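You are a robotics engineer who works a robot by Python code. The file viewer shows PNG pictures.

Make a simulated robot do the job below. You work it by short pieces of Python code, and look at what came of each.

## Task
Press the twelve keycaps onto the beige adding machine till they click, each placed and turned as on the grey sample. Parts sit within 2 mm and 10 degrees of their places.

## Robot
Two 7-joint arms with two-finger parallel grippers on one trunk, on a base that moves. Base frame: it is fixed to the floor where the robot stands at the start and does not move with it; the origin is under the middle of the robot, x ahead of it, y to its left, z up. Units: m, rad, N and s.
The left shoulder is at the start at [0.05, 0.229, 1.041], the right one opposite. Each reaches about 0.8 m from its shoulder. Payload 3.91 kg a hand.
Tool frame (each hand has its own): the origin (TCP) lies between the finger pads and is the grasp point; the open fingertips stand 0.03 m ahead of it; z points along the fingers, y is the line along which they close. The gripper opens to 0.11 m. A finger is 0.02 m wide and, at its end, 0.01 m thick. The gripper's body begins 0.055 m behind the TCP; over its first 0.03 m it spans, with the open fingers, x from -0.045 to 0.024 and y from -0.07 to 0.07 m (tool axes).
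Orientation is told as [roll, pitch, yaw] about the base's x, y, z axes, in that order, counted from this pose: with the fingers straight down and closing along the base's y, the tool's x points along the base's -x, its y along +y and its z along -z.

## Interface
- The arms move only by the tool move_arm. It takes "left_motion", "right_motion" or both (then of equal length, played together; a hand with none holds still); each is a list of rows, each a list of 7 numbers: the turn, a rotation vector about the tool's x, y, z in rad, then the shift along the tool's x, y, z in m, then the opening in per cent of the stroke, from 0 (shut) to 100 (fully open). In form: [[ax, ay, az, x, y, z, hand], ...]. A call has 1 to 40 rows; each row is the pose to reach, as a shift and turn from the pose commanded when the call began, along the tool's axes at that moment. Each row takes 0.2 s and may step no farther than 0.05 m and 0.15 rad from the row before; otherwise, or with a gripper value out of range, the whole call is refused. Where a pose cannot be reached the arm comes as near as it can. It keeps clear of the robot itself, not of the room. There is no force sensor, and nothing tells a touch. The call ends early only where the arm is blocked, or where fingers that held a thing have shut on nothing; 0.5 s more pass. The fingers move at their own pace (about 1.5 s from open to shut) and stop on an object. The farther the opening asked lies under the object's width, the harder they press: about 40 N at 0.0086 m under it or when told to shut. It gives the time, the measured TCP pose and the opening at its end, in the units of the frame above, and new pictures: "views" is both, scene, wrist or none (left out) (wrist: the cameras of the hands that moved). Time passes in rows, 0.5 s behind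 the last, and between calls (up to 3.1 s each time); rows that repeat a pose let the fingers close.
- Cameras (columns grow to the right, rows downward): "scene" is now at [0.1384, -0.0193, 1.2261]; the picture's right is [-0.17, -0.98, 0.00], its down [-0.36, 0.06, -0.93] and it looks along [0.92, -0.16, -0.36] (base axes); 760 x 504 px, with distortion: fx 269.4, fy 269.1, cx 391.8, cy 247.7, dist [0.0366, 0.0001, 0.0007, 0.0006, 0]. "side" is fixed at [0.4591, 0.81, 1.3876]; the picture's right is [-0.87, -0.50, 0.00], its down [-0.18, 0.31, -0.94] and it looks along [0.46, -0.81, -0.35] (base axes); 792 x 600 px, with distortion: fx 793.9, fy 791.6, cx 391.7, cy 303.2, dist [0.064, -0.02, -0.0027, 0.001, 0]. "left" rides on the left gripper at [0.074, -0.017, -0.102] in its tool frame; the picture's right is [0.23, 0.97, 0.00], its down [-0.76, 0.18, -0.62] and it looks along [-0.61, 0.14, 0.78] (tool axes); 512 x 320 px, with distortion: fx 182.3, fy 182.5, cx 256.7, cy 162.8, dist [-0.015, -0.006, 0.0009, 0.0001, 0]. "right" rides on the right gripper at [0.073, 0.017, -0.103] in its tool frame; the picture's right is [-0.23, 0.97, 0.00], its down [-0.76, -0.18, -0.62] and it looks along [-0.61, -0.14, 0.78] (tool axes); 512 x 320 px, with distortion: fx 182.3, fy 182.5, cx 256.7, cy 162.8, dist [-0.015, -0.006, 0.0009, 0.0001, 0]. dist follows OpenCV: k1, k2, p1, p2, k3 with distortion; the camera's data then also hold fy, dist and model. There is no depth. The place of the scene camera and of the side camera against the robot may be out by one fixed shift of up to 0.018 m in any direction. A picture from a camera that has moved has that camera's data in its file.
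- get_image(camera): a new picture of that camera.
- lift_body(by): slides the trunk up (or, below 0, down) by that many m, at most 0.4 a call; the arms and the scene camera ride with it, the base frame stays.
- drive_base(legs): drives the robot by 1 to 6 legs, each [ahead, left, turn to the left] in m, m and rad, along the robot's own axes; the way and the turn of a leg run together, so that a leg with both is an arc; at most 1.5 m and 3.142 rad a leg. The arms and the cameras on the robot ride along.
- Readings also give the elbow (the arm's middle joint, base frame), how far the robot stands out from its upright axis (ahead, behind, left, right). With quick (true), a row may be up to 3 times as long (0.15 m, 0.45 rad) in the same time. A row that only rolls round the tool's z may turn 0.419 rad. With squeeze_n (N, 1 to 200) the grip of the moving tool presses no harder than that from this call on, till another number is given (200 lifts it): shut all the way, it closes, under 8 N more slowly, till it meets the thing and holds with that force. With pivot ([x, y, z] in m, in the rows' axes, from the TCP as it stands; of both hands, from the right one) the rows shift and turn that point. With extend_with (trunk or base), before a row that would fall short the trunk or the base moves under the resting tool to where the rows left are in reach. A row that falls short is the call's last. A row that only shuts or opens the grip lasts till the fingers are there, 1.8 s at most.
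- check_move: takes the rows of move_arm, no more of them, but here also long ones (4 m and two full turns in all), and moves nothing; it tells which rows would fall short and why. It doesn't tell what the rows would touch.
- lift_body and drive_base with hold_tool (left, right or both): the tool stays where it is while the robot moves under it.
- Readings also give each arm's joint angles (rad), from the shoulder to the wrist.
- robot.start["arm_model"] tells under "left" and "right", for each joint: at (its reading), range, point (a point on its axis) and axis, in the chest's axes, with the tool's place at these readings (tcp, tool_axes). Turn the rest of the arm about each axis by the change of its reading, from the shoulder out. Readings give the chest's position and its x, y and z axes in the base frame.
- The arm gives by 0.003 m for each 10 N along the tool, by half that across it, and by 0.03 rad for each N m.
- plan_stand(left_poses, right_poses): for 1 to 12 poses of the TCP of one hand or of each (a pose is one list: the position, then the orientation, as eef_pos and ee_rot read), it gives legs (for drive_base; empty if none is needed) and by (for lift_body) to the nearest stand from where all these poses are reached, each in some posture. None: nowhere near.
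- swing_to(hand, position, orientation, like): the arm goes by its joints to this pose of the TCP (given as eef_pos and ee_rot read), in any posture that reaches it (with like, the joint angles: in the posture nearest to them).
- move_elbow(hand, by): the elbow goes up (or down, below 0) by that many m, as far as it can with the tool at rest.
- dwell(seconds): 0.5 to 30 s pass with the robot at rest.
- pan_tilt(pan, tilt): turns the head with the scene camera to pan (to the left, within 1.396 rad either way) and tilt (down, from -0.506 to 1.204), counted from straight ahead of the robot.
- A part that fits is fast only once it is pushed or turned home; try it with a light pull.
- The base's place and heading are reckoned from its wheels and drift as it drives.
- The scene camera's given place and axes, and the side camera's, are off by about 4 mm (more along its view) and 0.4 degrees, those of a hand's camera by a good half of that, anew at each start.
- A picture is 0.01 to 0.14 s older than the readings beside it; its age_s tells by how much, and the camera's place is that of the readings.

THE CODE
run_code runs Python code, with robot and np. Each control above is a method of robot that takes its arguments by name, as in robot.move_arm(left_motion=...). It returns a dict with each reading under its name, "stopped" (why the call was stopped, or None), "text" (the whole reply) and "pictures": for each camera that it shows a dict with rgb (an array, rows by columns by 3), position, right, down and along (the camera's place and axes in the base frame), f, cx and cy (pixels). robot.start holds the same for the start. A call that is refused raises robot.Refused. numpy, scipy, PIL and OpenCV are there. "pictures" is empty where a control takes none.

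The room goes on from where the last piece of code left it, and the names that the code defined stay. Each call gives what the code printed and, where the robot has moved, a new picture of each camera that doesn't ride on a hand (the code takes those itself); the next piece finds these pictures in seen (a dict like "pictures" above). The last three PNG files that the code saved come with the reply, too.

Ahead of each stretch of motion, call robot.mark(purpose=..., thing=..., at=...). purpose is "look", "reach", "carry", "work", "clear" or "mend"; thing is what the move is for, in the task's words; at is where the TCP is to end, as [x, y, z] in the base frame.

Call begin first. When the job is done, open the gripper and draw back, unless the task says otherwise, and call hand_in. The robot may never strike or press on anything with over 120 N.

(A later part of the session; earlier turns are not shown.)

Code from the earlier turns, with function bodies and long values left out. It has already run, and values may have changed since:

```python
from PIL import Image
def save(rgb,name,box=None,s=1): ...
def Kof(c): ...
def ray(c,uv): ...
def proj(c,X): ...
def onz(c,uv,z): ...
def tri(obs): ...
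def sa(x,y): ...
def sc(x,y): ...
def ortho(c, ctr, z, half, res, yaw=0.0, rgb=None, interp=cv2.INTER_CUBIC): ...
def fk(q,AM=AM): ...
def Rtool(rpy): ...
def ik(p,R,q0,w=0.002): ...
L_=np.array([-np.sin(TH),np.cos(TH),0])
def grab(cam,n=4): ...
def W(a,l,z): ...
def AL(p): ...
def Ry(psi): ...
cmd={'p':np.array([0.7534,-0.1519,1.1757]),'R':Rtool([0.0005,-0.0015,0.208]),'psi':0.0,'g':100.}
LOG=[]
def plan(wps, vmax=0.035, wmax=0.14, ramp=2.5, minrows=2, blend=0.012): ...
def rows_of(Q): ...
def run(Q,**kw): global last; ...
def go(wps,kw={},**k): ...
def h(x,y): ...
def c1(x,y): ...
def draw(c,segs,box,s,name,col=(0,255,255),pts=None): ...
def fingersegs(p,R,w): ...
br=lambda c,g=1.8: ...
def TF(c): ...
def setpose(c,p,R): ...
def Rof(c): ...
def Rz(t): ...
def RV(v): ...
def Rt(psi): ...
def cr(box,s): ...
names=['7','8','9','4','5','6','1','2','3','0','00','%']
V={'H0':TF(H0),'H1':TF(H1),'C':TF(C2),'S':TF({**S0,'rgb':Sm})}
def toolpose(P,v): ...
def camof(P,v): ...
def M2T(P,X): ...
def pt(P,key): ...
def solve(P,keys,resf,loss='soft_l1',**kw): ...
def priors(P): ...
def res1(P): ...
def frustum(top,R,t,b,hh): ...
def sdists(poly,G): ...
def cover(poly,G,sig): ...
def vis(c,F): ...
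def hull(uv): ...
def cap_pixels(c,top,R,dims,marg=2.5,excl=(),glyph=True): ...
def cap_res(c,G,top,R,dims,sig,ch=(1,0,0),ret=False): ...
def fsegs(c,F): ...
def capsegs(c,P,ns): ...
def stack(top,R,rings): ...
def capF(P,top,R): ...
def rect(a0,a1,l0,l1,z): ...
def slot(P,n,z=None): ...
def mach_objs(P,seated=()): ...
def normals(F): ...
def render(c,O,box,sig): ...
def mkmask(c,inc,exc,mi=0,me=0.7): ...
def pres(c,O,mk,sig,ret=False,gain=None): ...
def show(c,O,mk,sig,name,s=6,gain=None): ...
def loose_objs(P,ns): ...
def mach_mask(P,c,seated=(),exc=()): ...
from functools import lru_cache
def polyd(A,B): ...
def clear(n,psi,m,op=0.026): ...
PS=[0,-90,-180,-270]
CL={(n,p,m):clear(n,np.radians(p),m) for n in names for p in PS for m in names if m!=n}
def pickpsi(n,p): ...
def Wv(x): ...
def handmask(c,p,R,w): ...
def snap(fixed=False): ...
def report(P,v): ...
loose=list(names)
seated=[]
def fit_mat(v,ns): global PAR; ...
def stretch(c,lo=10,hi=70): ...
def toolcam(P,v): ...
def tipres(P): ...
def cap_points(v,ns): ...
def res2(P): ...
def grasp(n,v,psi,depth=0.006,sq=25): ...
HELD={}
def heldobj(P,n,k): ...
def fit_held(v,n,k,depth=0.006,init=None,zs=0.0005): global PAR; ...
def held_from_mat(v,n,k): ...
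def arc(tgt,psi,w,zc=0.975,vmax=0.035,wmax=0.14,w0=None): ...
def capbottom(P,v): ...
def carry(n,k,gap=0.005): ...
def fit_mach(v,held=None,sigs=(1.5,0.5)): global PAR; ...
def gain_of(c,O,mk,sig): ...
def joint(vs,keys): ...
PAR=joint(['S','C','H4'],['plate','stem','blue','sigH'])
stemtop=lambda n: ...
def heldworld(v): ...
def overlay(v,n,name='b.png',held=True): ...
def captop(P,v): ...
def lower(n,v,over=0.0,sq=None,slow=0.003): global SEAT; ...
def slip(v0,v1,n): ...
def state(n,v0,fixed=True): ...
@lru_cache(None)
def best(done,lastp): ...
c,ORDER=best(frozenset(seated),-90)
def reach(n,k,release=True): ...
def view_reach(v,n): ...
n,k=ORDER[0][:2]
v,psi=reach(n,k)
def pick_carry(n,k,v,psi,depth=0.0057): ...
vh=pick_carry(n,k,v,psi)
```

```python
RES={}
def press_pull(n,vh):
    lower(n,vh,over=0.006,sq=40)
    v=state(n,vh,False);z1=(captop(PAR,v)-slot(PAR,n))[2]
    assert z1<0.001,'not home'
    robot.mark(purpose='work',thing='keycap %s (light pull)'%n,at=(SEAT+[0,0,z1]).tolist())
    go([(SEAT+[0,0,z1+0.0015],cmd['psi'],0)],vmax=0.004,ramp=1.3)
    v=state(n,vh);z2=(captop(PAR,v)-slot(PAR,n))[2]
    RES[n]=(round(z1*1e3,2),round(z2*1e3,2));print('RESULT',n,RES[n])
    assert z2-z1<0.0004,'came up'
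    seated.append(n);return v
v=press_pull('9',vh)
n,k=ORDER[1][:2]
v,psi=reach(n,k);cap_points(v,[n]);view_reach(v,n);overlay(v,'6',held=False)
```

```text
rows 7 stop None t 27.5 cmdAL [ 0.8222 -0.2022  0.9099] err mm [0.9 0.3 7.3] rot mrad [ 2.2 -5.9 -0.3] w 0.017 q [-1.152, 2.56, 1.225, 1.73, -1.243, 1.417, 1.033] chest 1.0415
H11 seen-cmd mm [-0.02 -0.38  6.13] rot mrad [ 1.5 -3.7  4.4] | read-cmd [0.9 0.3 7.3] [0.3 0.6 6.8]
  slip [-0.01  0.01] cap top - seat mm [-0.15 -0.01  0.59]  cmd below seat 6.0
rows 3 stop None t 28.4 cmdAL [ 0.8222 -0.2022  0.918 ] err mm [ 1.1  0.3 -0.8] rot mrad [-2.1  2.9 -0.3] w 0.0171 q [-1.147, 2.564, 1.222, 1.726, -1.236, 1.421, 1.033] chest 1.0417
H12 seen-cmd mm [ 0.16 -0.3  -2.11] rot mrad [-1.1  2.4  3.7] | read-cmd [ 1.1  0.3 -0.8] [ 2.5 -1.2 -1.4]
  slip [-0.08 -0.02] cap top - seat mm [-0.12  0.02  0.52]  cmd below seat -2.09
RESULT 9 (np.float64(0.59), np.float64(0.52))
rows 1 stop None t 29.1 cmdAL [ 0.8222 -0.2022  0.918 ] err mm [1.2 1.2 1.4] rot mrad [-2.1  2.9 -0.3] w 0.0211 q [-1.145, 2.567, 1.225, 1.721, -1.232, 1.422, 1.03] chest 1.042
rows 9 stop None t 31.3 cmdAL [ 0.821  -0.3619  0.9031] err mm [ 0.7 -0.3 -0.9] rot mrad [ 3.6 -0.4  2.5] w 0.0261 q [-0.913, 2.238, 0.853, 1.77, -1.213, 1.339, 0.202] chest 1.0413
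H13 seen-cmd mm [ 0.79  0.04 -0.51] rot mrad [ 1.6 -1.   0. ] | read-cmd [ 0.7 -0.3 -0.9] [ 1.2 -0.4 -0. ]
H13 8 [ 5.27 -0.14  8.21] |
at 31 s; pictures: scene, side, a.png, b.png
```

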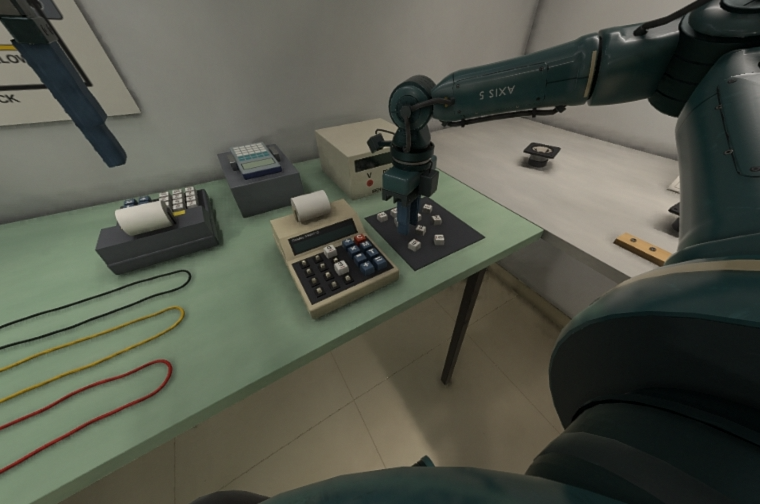

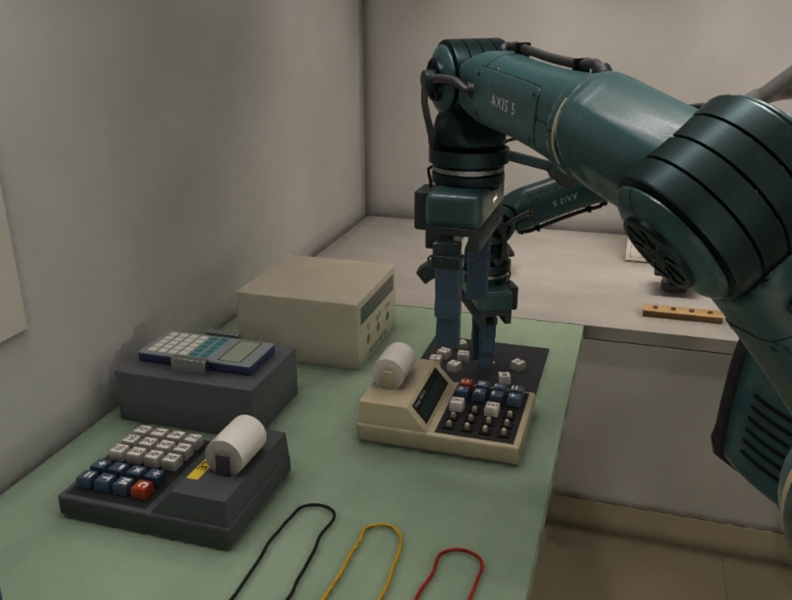

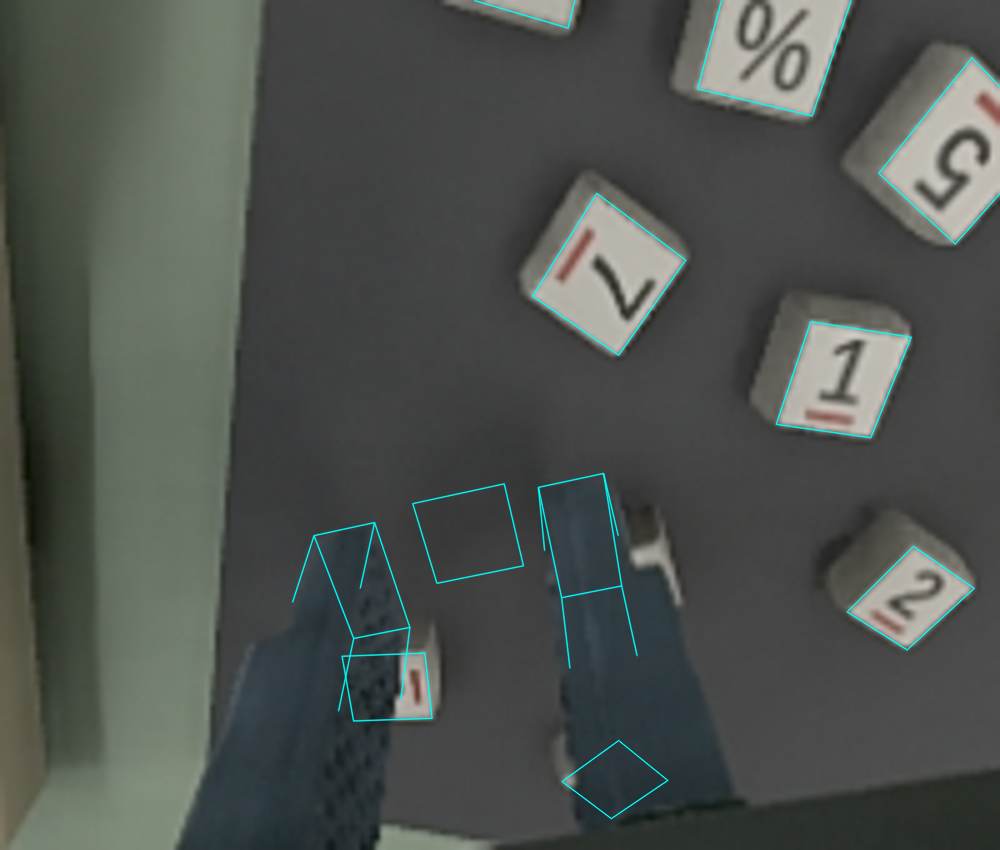

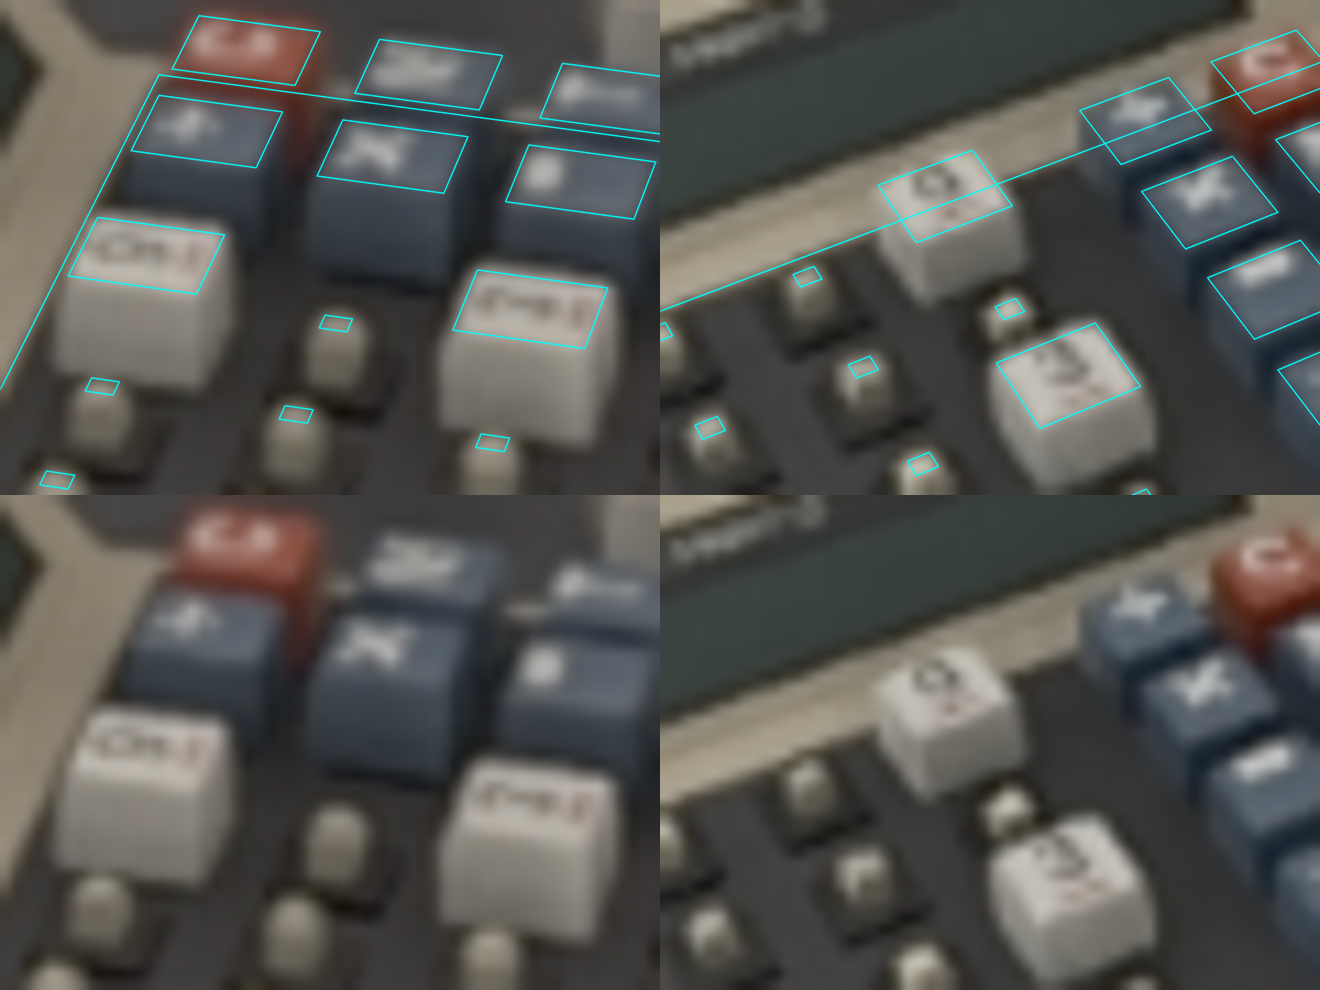

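```python
a=[draw(br(V[u],1.5),[],(370,190,470,260),6,None) for u in('C12','C13')];b=[draw(br(V[u],1.5),[],(430,325,530,395),6,None) for u in('S12','S13')]
Image.fromarray(np.vstack([np.hstack(a),np.hstack(b)])).save('a.png')
draw(br(V['H13'],1.6),[],(240,95,330,185),11,'b.png')
Lc=grab('left');save(Lc['rgb'],'c.png',None,2.5)
sv=dict(cmd);cmd.update(p=LOG[-2][0].copy(),psi=LOG[-2][1],R=Ry(LOG[-2][1]),g=19.)
Q=arc(sv['p'],sv['psi'],0.026);print(np.c_[AL(Q[:,:3]),Q[:,3:]]);print(np.array(rows_of(Q)));cmd.update(sv)
print(last['text'])
```

```text
[[ 0.8222 -0.2029  0.9243 -3.1141 19.    ]
 [ 0.8221 -0.2129  0.9407 -3.0953 23.6364]
 [ 0.8219 -0.2398  0.9544 -3.0278 23.6364]
 [ 0.8217 -0.2712  0.959  -2.9462 23.6364]
 [ 0.8214 -0.3029  0.9564 -2.8603 23.6364]
 [ 0.8212 -0.333   0.946  -2.7766 23.6364]
 [ 0.821  -0.3551  0.9265 -2.7063 23.6364]
 [ 0.821  -0.3615  0.9092 -2.6688 23.6364]
 [ 0.821  -0.3619  0.9031 -2.6649 23.6364]]
[[ 0.      0.      0.     -0.      0.0007 -0.0064 19.    ]
 [ 0.      0.     -0.0188 -0.0004  0.0107 -0.0227 23.6364]
 [ 0.      0.     -0.0864 -0.0013  0.0376 -0.0365 23.6364]
 [ 0.      0.     -0.1679 -0.0024  0.069  -0.041  23.6364]
 [ 0.      0.     -0.2539 -0.0036  0.1007 -0.0384 23.6364]
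 [ 0.      0.     -0.3376 -0.0046  0.1307 -0.0281 23.6364]
 [ 0.      0.     -0.4079 -0.0054  0.1528 -0.0086 23.6364]
 [ 0.      0.     -0.4453 -0.0056  0.1592  0.0088 23.6364]
 [ 0.      0.     -0.4492 -0.0057  0.1596  0.0149 23.6364]]
clock: 31.3
left_eef_pos: [0.7492, 0.1814, 1.1307]
left_ee_rot: [0.0, 0.0, 0.209]
left_gripper_width: 0.1099
left_joint angles: [2.559, 0.368, -2.04, 1.501, 2.463, -1.642, 0.939]
left_elbow: [0.5173, 0.366, 1.2829]
right_eef_pos: [0.879, -0.1834, 0.9022]
right_ee_rot: [-0.003, 0.002, -2.453]
right_gripper_width: 0.0261
right_joint angles: [-0.913, 2.238, 0.853, 1.77, -1.213, 1.339, 0.202]
right_elbow: [0.6797, -0.4016, 1.1521]
right joints allow a turn about the tool's z of: [2.967, -3.142]
trunk travel left (down, up): [-0.261, 0.242]
robot x, y, heading: [0.3707, 0.0088, 0.211]
stands out: [0.557, 0.295, 0.395, 0.537]
chest position: [0.3691, 0.0067, 1.0413]
chest axes: [[0.9781, 0.2083, 0.0], [-0.2083, 0.9781, 0.0001], [0.0001, -0.0001, 1.0]]
head pan, tilt: [-0.552, 0.721]
at 31 s; pictures: a.png, b.png, c.png
```

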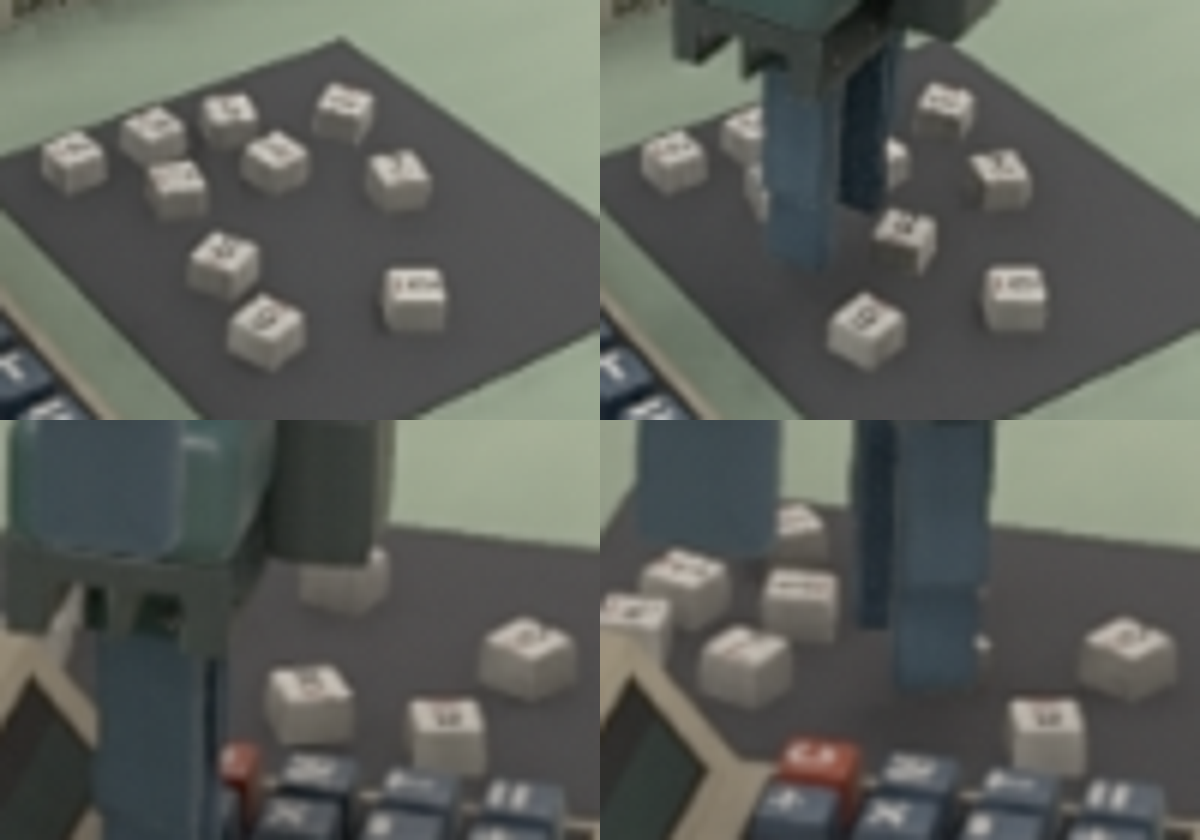

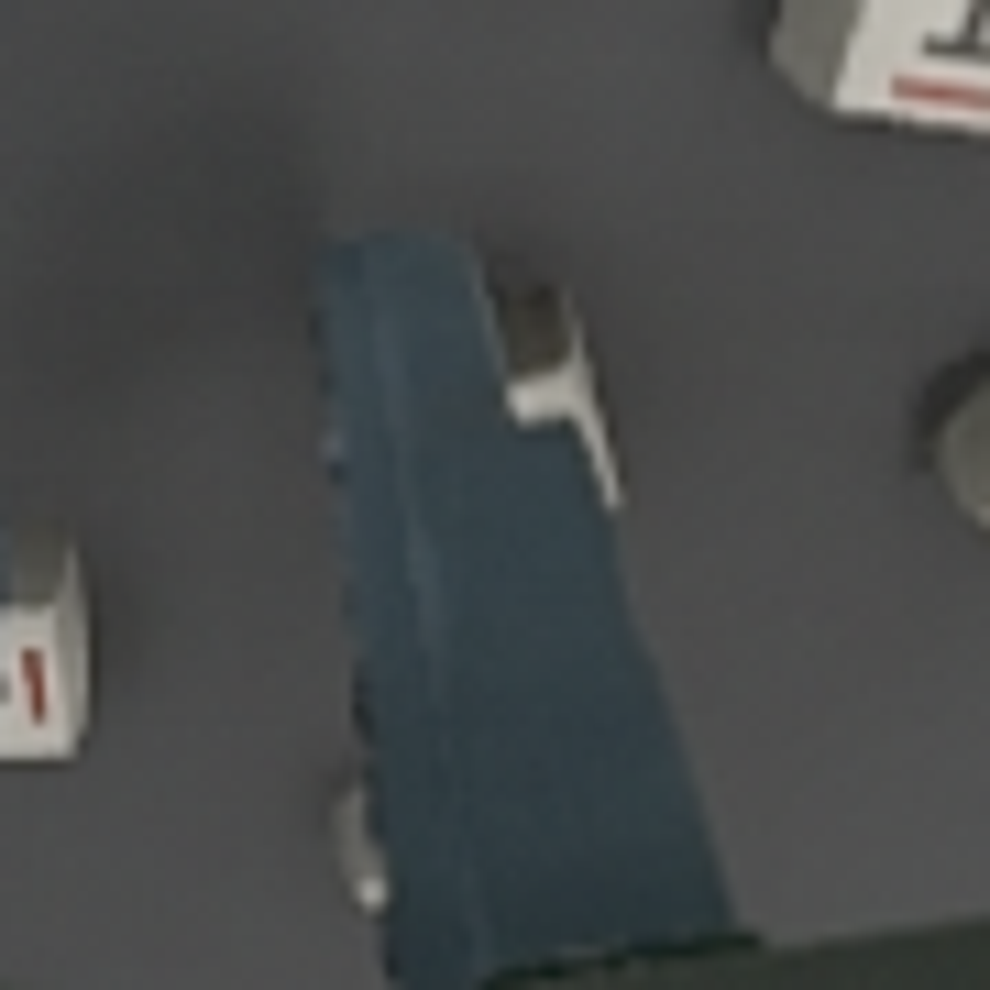

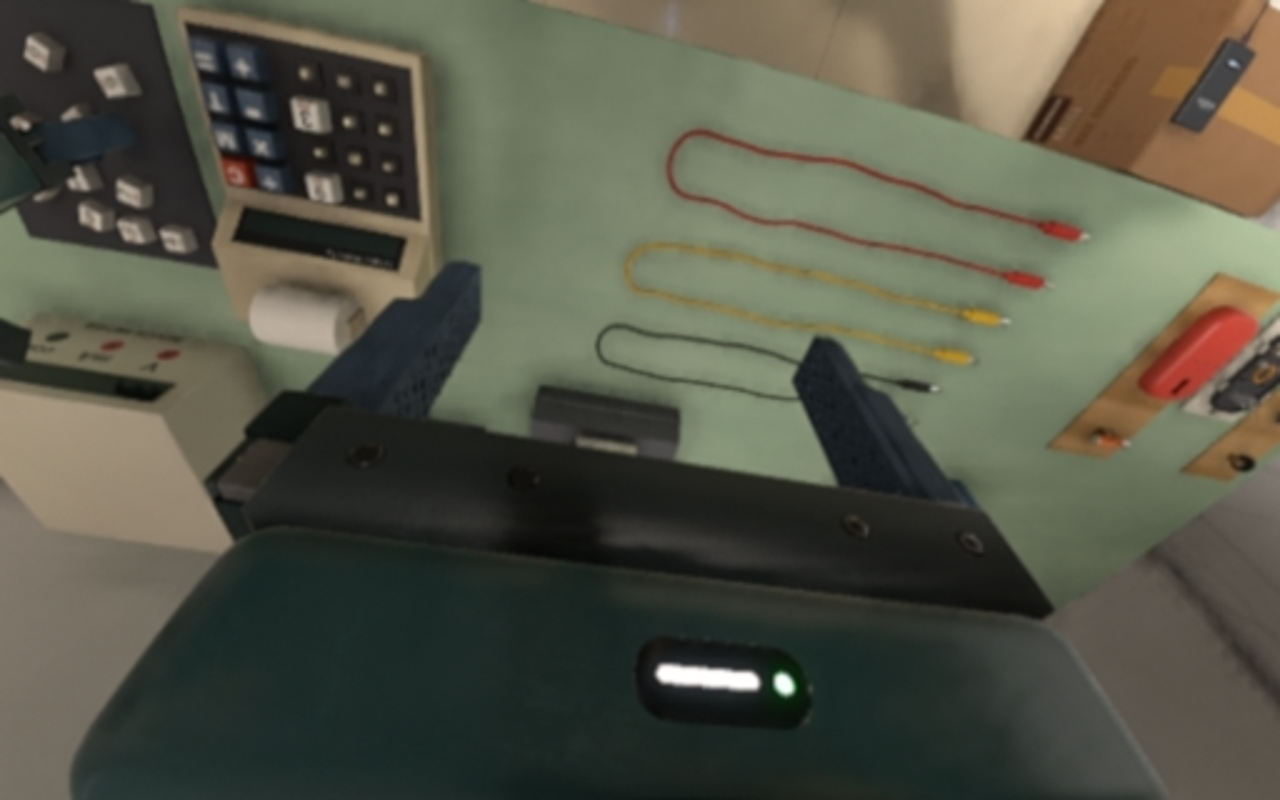

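```python
c=camof(PAR,'C13');f=cr((370,190),6)
X=onz(c,f(905-600,226),PAR['capz'][0])[0];print(X)
def fit_one(c,n,x0,sig=.5,ex=()):
    P={**PAR,'cap'+n:np.array(x0,float)}
    for s in(1.0,sig,sig):
        O,gl=loose_objs(P,[n]);mk=mkmask(c,[proj(c,O[0][2].reshape(-1,3))],[proj(c,gl[0])]+list(ex),2.5 if s<1 else 3.5,.4)
        P,sd,r_=solve(P,['cap'+n],lambda P:pres(c,loose_objs(P,[n])[0],mk,s))
    return P['cap'+n],float(np.std(r_.fun))
old,_=fit_one(camof(PAR,'C12'),'8',PAR['cap8']);new,e=fit_one(c,'8',np.r_[X[:2],PAR['cap8'][2]+.15]);print(old,new,e,PAR['cap8'])
PAR['cap8']=PAR['cap8']+new-old;print(PAR['cap8'],np.degrees(PAR['cap8'][2]))
CL={(n,p,m):clear(n,np.radians(p),m) for n in names for p in PS for m in names if m!=n}
print(min(CL['8',-90,m] for m in loose if m!='8'))
def shift_over(n,k):
    cp=PAR['cap'+n];psi=cp[2]+np.radians(k);psi=cmd['psi']+(psi-cmd['psi']+np.pi)%(2*np.pi)-np.pi
    tgt=W(cp[0]-.0007,cp[1]-.0002,PAR['capz'][0]+0.04)
    robot.mark(purpose='mend',thing='keycap %s (it has shifted)'%n,at=W(cp[0],cp[1],PAR['capz'][0]+0.024).tolist())
    go([(tgt,psi,0.026)],vmax=0.01,ramp=2)
    v=snap(True);fit_mat(v,[m for m in loose if m!=n]);return v,psi
n,k='8',-90
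v,psi=shift_over(n,k)
c=camof(PAR,v);new,e=fit_one(c,n,PAR['cap'+n],ex=handmask(c,*toolpose(PAR,v),V[v]['w']));print((new-PAR['cap'+n])*[1e3,1e3,57.3],e)
view_reach(v,n)
```

```text
[ 0.8187 -0.3916  0.8631]
[ 0.8214 -0.3605 -1.0917] [ 0.8182 -0.3906 -0.9751] 0.7248452244586788 [ 0.8214 -0.3615 -1.0941]
[ 0.8181 -0.3916 -0.9776] -56.01033646298625
0.011626126361577883
rows 5 stop None t 32.7 cmdAL [ 0.8174 -0.3918  0.9031] err mm [1.6 1.6 1.3] rot mrad [ 1.7  1.1 -1.1] w 0.0261 q [-0.852, 2.189, 0.773, 1.759, -1.206, 1.333, 0.007] chest 1.0417
H14 seen-cmd mm [ 0.92  1.02 -0.52] rot mrad [2.9 1.2 0.2] | read-cmd [1.6 1.6 1.3] [ 1.7  0.7 -1.9]
[-0.7262  0.8956 -0.6599] 1.0430969744769354
at 33 s; pictures: scene, side, a.png
```

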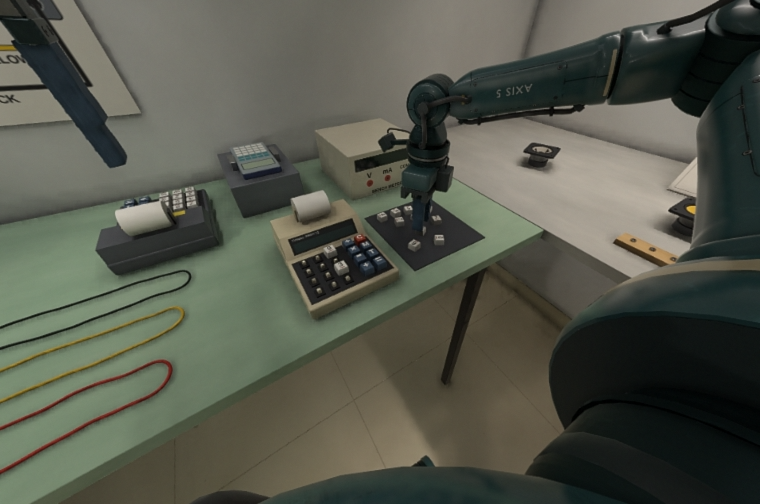

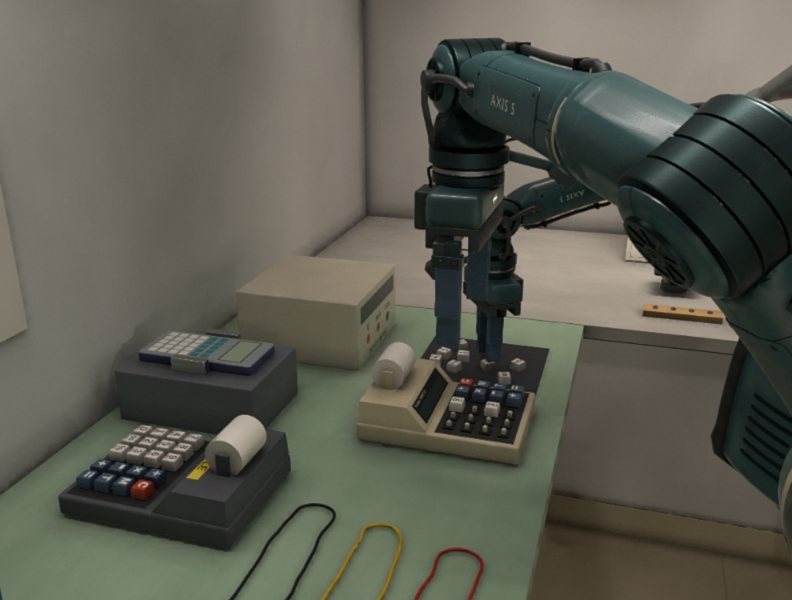

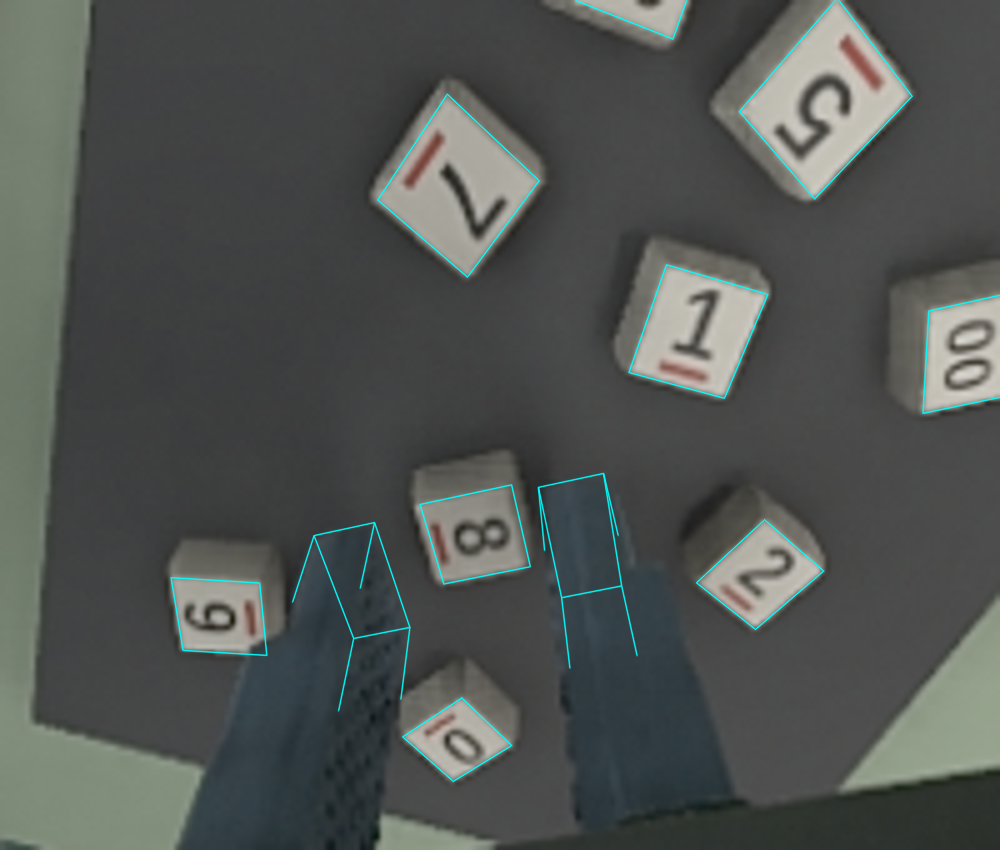

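```python
PAR['cap8']=new
for m,p in [('8',-90),('7',-180),('4',-180),('1',-180),('0',-180),('2',-90)]:
    t=Wv(slot(PAR,m)+[0,0,0.036]);Q=arc(t,np.radians(p),0);q=Q[-1].copy();q[2]-=0.018
    print(m,robot.check_move(right_motion=rows_of(np.vstack([Q,q])))['text'])
    ch=AL(np.array(last['chest position']))
    qq,e=ik(AL(t)-ch,Rt(np.radians(p)),np.array([-1.1,2.5,1.2,1.75,-1.2,1.4,-2.1-np.radians(p)]),w=1e-4);print('   ',qq,e)
```

```text
8 right hand would fall short: row 9, 10, 11, 12 (row 9: joint 1, 2 at its end (1 is at the shoulder); short by 0.004 m and 0.017 rad; another posture of the arm reaches the last pose; with extend_with the robot looks for a place from which the rows are in reach)
    [-1.1519  2.5656  1.2742  1.7523 -1.2384  1.4307 -0.4662] 0.013631458253546306
7 right hand would fall short: row 9, 10, 11, 12 (row 9: joint 1, 2 at its end (1 is at the shoulder); short by 0.027 m and 0.052 rad; another posture of the arm reaches the last pose; with extend_with the robot looks for a place from which the rows are in reach)
    [-1.1519  2.5656  1.2885  1.7845 -1.2415  1.4038  1.14  ] 0.03044376702777912
4 right hand would fall short: row 9, 10, 11, 12 (row 9: joint 1, 2 at its end (1 is at the shoulder); short by 0.015 m and 0.035 rad; another posture of the arm reaches the last pose; with extend_with the robot looks for a place from which the rows are in reach)
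    [-1.1519  2.5656  1.3064  1.8432 -1.2432  1.4169  1.2015] 0.021496695676500234
1 right hand would fall short: row 10, 11, 12 (row 10: joint 1, 2 at its end (1 is at the shoulder); short by 0.02 m and 0.035 rad; another posture of the arm reaches the last pose; with extend_with the robot looks for a place from which the rows are in reach)
    [-1.1519  2.5656  1.3256  1.9056 -1.2443  1.4279  1.2667] 0.013664403632253698
0 right hand would fall short: row 10, 11, 12 (row 10: joint 1, 2 at its end (1 is at the shoulder); short by 0.009 m and 0.017 rad; another posture of the arm reaches the last pose; with extend_with the robot looks for a place from which the rows are in reach)
    [-1.1519  2.5656  1.3463  1.9713 -1.2444  1.4368  1.3357] 0.007044481436754643
2 every row is in reach
    [-1.1388  2.5516  1.2991  1.8932 -1.2381  1.442  -0.3383] 1.1869850238208292e-06
at 33 s; pictures: scene, side
```

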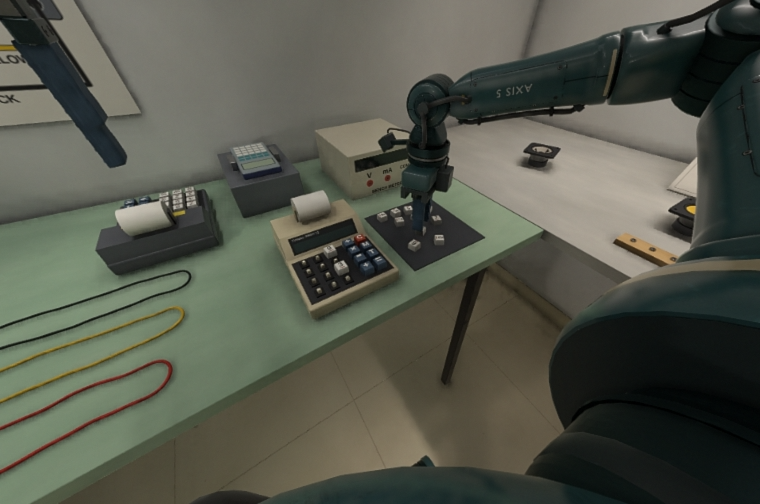

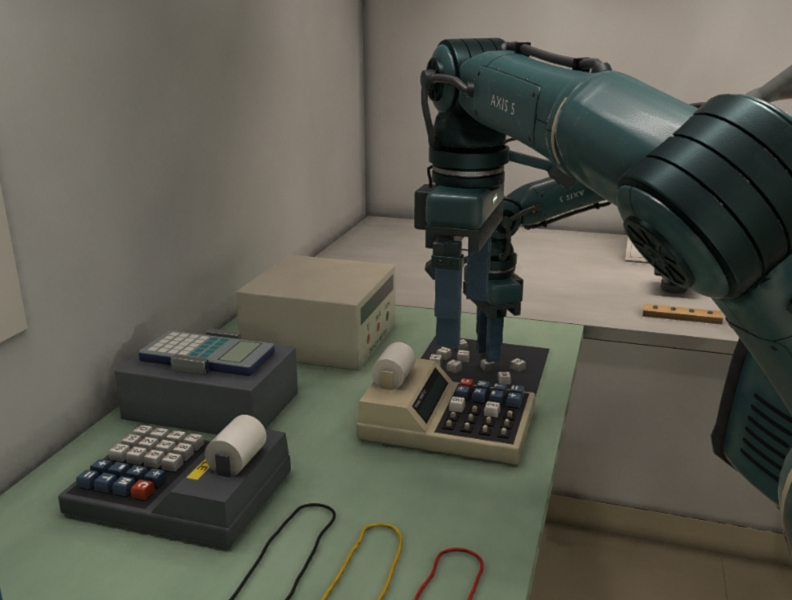

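```python
ch2=ch+[0,0.09,0]
for nm,t,p in [('7',slot(PAR,'7')+[0,0,.018],-180),('7 high',slot(PAR,'7')+[0,0,.07],-180)]+[(m,np.r_[PAR['cap'+m][:2],0.887],-90) for m in('00','7','5','0','4')]:
    print(nm,*ik(t-ch2,Rt(np.radians(p)),np.array([-.9,2.3,.8,1.6,-1.2,1.35,-2.6-np.radians(p)]),w=1e-4))
def pick(n,k,v,psi,depth=0.0057):
    grasp(n,v,psi,depth);assert last['stopped'] is None and 0.0145<last['right_gripper_width']<0.019
    v1=snap();loose.remove(n)
    zt=toolpose(PAR,v)[0][2]+V[v1]['cmd'][2]-V[v]['cmd'][2]
    if len(loose)>=4:
        fit_mat(v1,loose);z1=toolpose(PAR,v1)[0][2]
        if abs(z1-zt)<0.001: zt=(zt+z1)/2
    fit_held(v1,n,np.radians(k),depth=0.03-(zt-PAR['capz'][0]),zs=0.00005);HELD[n]=PAR['held'].copy()
    assert np.abs(HELD[n][:2]).max()<0.002
    return v1
v1=pick(n,k,v,psi)
robot.mark(purpose='carry',thing='keycap 8',at=Wv(slot(PAR,n)+[0,0,.024]).tolist())
go([(cmd['p']+[0,0,.025],cmd['psi'],0,.015),(cmd['p']+Wv([0,.008,.05]),cmd['psi']+.25,0),(cmd['p']+Wv([0,.035,.068]),cmd['psi']+.6,0)],ramp=2)
last=robot.drive_base(legs=[[0,0.09,0]]);print(last['text'])
v=snap(True);print(slip(v1,v,n));draw(br(V[v],1.3),[],(0,0,512,320),2,'a.png');
```

```text
7 [-0.9376  2.5335  0.9085  1.777  -1.1009  1.2412  0.916 ] 2.928471614210872e-08
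7 high [-0.8514  2.5361  0.9459  1.7305 -1.0167  1.3488  0.8753] 2.450890282068727e-08
00 [-0.9614  2.2011  0.6521  1.2269 -1.0978  1.333  -1.5046] 8.059607037443222e-08
7 [-0.9752  2.2069  0.7774  1.454  -1.1884  1.336  -1.2354] 2.007818074271996e-08
5 [-1.0541  2.2464  0.7999  1.2284 -1.1478  1.3629 -1.4061] 5.1933164357495065e-08
0 [-0.7587  1.8532  0.7208  1.7925 -1.384   1.4709 -1.1675] 3.8649138529774754e-08
4 [-1.0607  2.3309  0.825   1.3123 -1.1351  1.3335 -1.2526] 4.056985639981839e-08
rows 4 stop None t 34.4 cmdAL [ 0.8165 -0.3918  0.8879] err mm [ 0.9 -1.2  1.9] rot mrad [ 0.   0.  -1.1] w 0.0172 q [-0.874, 2.187, 0.757, 1.77, -1.225, 1.299, 0.014] chest 1.0417
H15 seen-cmd mm [ 0.74 -0.11 -0.15] rot mrad [1.3 0.8 0.6] | read-cmd [ 0.9 -1.2  1.9] [ 0.5 -0.2  0.3]
held mm [ 1.05 -0.11 24.49] deg [-0.8 -0.4] sd [0.08 0.08 0.05 7.22 9.43]
rows 7 stop None t 36.3 cmdAL [ 0.8165 -0.3568  0.9559] err mm [ 2.9 -0.2 -0. ] rot mrad [-1.1  2.6 -2.1] w 0.0172 q [-0.815, 2.26, 0.888, 1.74, -1.133, 1.454, -0.52] chest 1.0409
clock: 37.9
left_eef_pos: [0.7284, 0.2695, 1.1296]
left_ee_rot: [0.0, 0.0, 0.209]
left_gripper_width: 0.1099
left_joint angles: [2.559, 0.367, -2.04, 1.499, 2.463, -1.644, 0.939]
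left_elbow: [0.4962, 0.4551, 1.2843]
right_eef_pos: [0.8565, -0.0901, 0.9563]
right_ee_rot: [-0.002, -0.005, -1.743]
right_gripper_width: 0.0172
right_joint angles: [-0.815, 2.258, 0.887, 1.742, -1.133, 1.452, -0.518]
right_elbow: [0.651, -0.3082, 1.1733]
trunk travel left (down, up): [-0.26, 0.243]
robot x, y, heading: [0.349, 0.0985, 0.206]
stands out: [0.523, 0.295, 0.395, 0.533]
chest position: [0.3502, 0.096, 1.0401]
chest axes: [[0.9781, 0.2083, -0.0001], [-0.2083, 0.9781, 0.0003], [0.0001, -0.0002, 1.0]]
head pan, tilt: [-0.552, 0.721]
[-0.  0.]
at 38 s; pictures: scene, side, a.png
```

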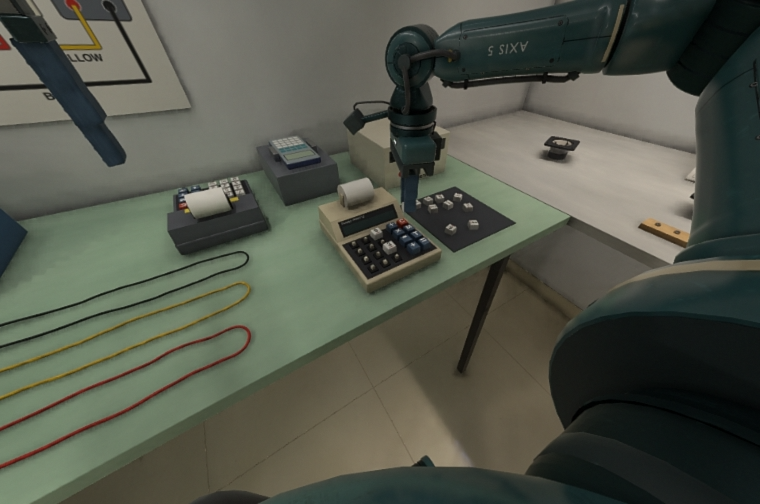

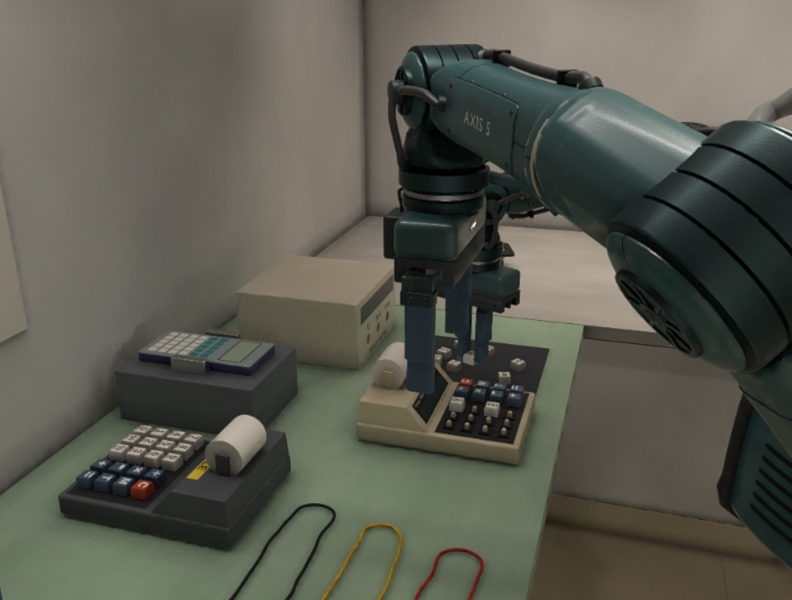

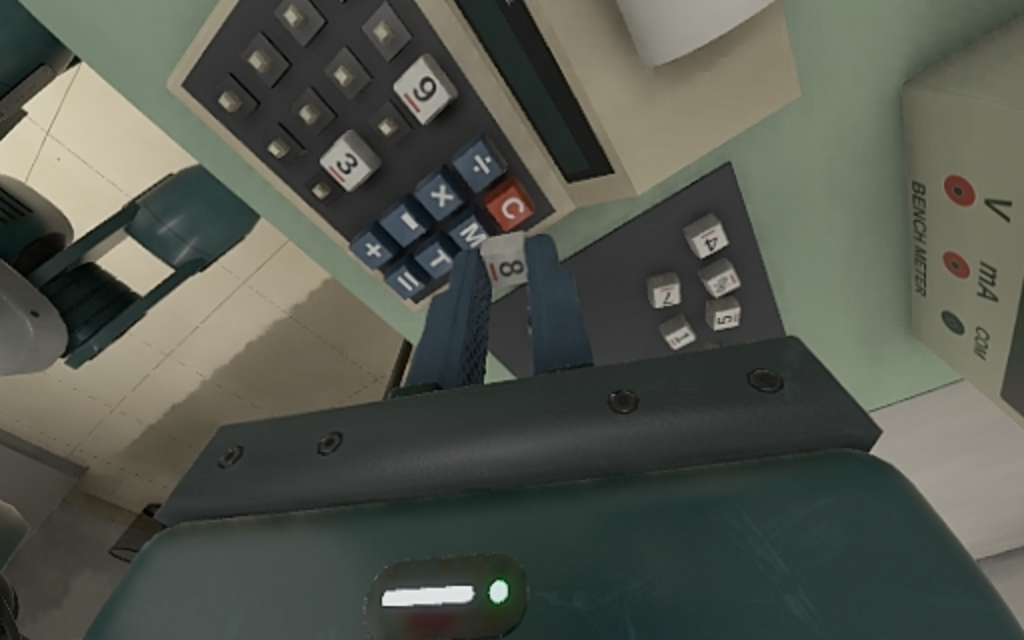

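```python
cmd['p']=cmd['p']+0.09*L_;V[v]['cmd']=AL(cmd['p'])
O,mk,gain=fit_mach(v,True,sigs=(3,1.5,.5))
d=toolpose(PAR,v)[0]-V[v]['cmd'];print(d)
assert np.abs(d).max()<0.008
cmd['p']=cmd['p']+Wv(d*[1,1,0]-[0.0004,0,0])
def refit_head(u):
    global PAR
    for sig in(1.5,.55):
        c=camof(PAR,u);O,gl=mach_objs(PAR,seated);mk=mach_mask(PAR,c,seated);O2,gl2=loose_objs(PAR,loose)
        ok=[m for m in loose if m in('6','0','2','1','00','7')]
        mk2=mkmask(c,[proj(c,o[2].reshape(-1,3)) for o in loose_objs(PAR,ok)[0]],[proj(c,g) for g in gl2],2,.3);B=PAR['C'].copy()
        PAR,sd,r_=solve(PAR,['C'],lambda P:np.r_[pres(camof(P,u),O,mk,sig)/2,pres(camof(P,u),O2,mk2,sig)/2,(P['C']-B)/np.r_[[.003]*3,[.002]*3]],max_nfev=15)
    print(PAR['C'])
V['Cold']=V['C'];V['C']=V['C'+v[1:]];refit_head('C'+v[1:])
def carry(n,k,gap=0.005,zc=0.975):
    top=slot(PAR,n,PAR['plate'][4]+PAR['stem'][5]+gap+0.012);psi=PAR['mach'][2]+k-PAR['held'][3]*0.3-0.003
    tgt=Wv(top-Rt(psi)@PAR['held'][:3]-[0.0003,0,0])
    Q=arc(tgt,psi,0,zc);t=robot.check_move(right_motion=rows_of(Q))['text'];assert t.startswith('every row'),t
    robot.mark(purpose='carry',thing='keycap '+n,at=Wv(slot(PAR,n)+[0,0,PAR['held'][2]]).tolist())
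    run(Q)
def carry_look(n,k,v1,**kw):
    carry(n,np.radians(k),**kw);assert last['stopped'] is None
    v2=snap(True);O,mk,gain=fit_mach(v2,True)
    print('slip',slip(v1,v2,n)*1e3,'cap bottom - stem top mm',np.round((capbottom(PAR,v2)-stemtop(n))*1e3,2))
    show(camof(PAR,v2),O,mk,.5,'c.png',2,gain);overlay(v2,n);draw(br(V[v2],1.5),[],(150,50,370,200),4,'a.png')
    return v2
vh=carry_look(n,k,v1,zc=0.956)
```

```text
H16 seen-cmd mm [ 0.86  0.1  -1.56] rot mrad [-5.  10.9 -1.2] | read-cmd [2.6 0.6 0.4] [ 1.6  0.5 -0.6]
[ 0.0009  0.0001 -0.0016]
[-0.0005  0.0058  0.0039  0.0009  0.0026  0.0018]
rows 6 stop None t 39.4 cmdAL [ 0.8211 -0.1808  0.9271] err mm [1.7 0.4 0.9] rot mrad [-3.  -1.  -9.1] w 0.0172 q [-0.944, 2.443, 0.977, 1.77, -1.136, 1.344, -0.7] chest 1.0406
H17 seen-cmd mm [-0.6   0.05 -0.4 ] rot mrad [-1.4 -2.1 -4.7] | read-cmd [1.7 0.4 0.9] [0.8 2.4 0.3]
slip [ 0.0155 -0.0172] cap bottom - stem top mm [-0.82 -0.08  5.6 ]
at 39 s; pictures: scene, side, c.png, b.png, a.png
```

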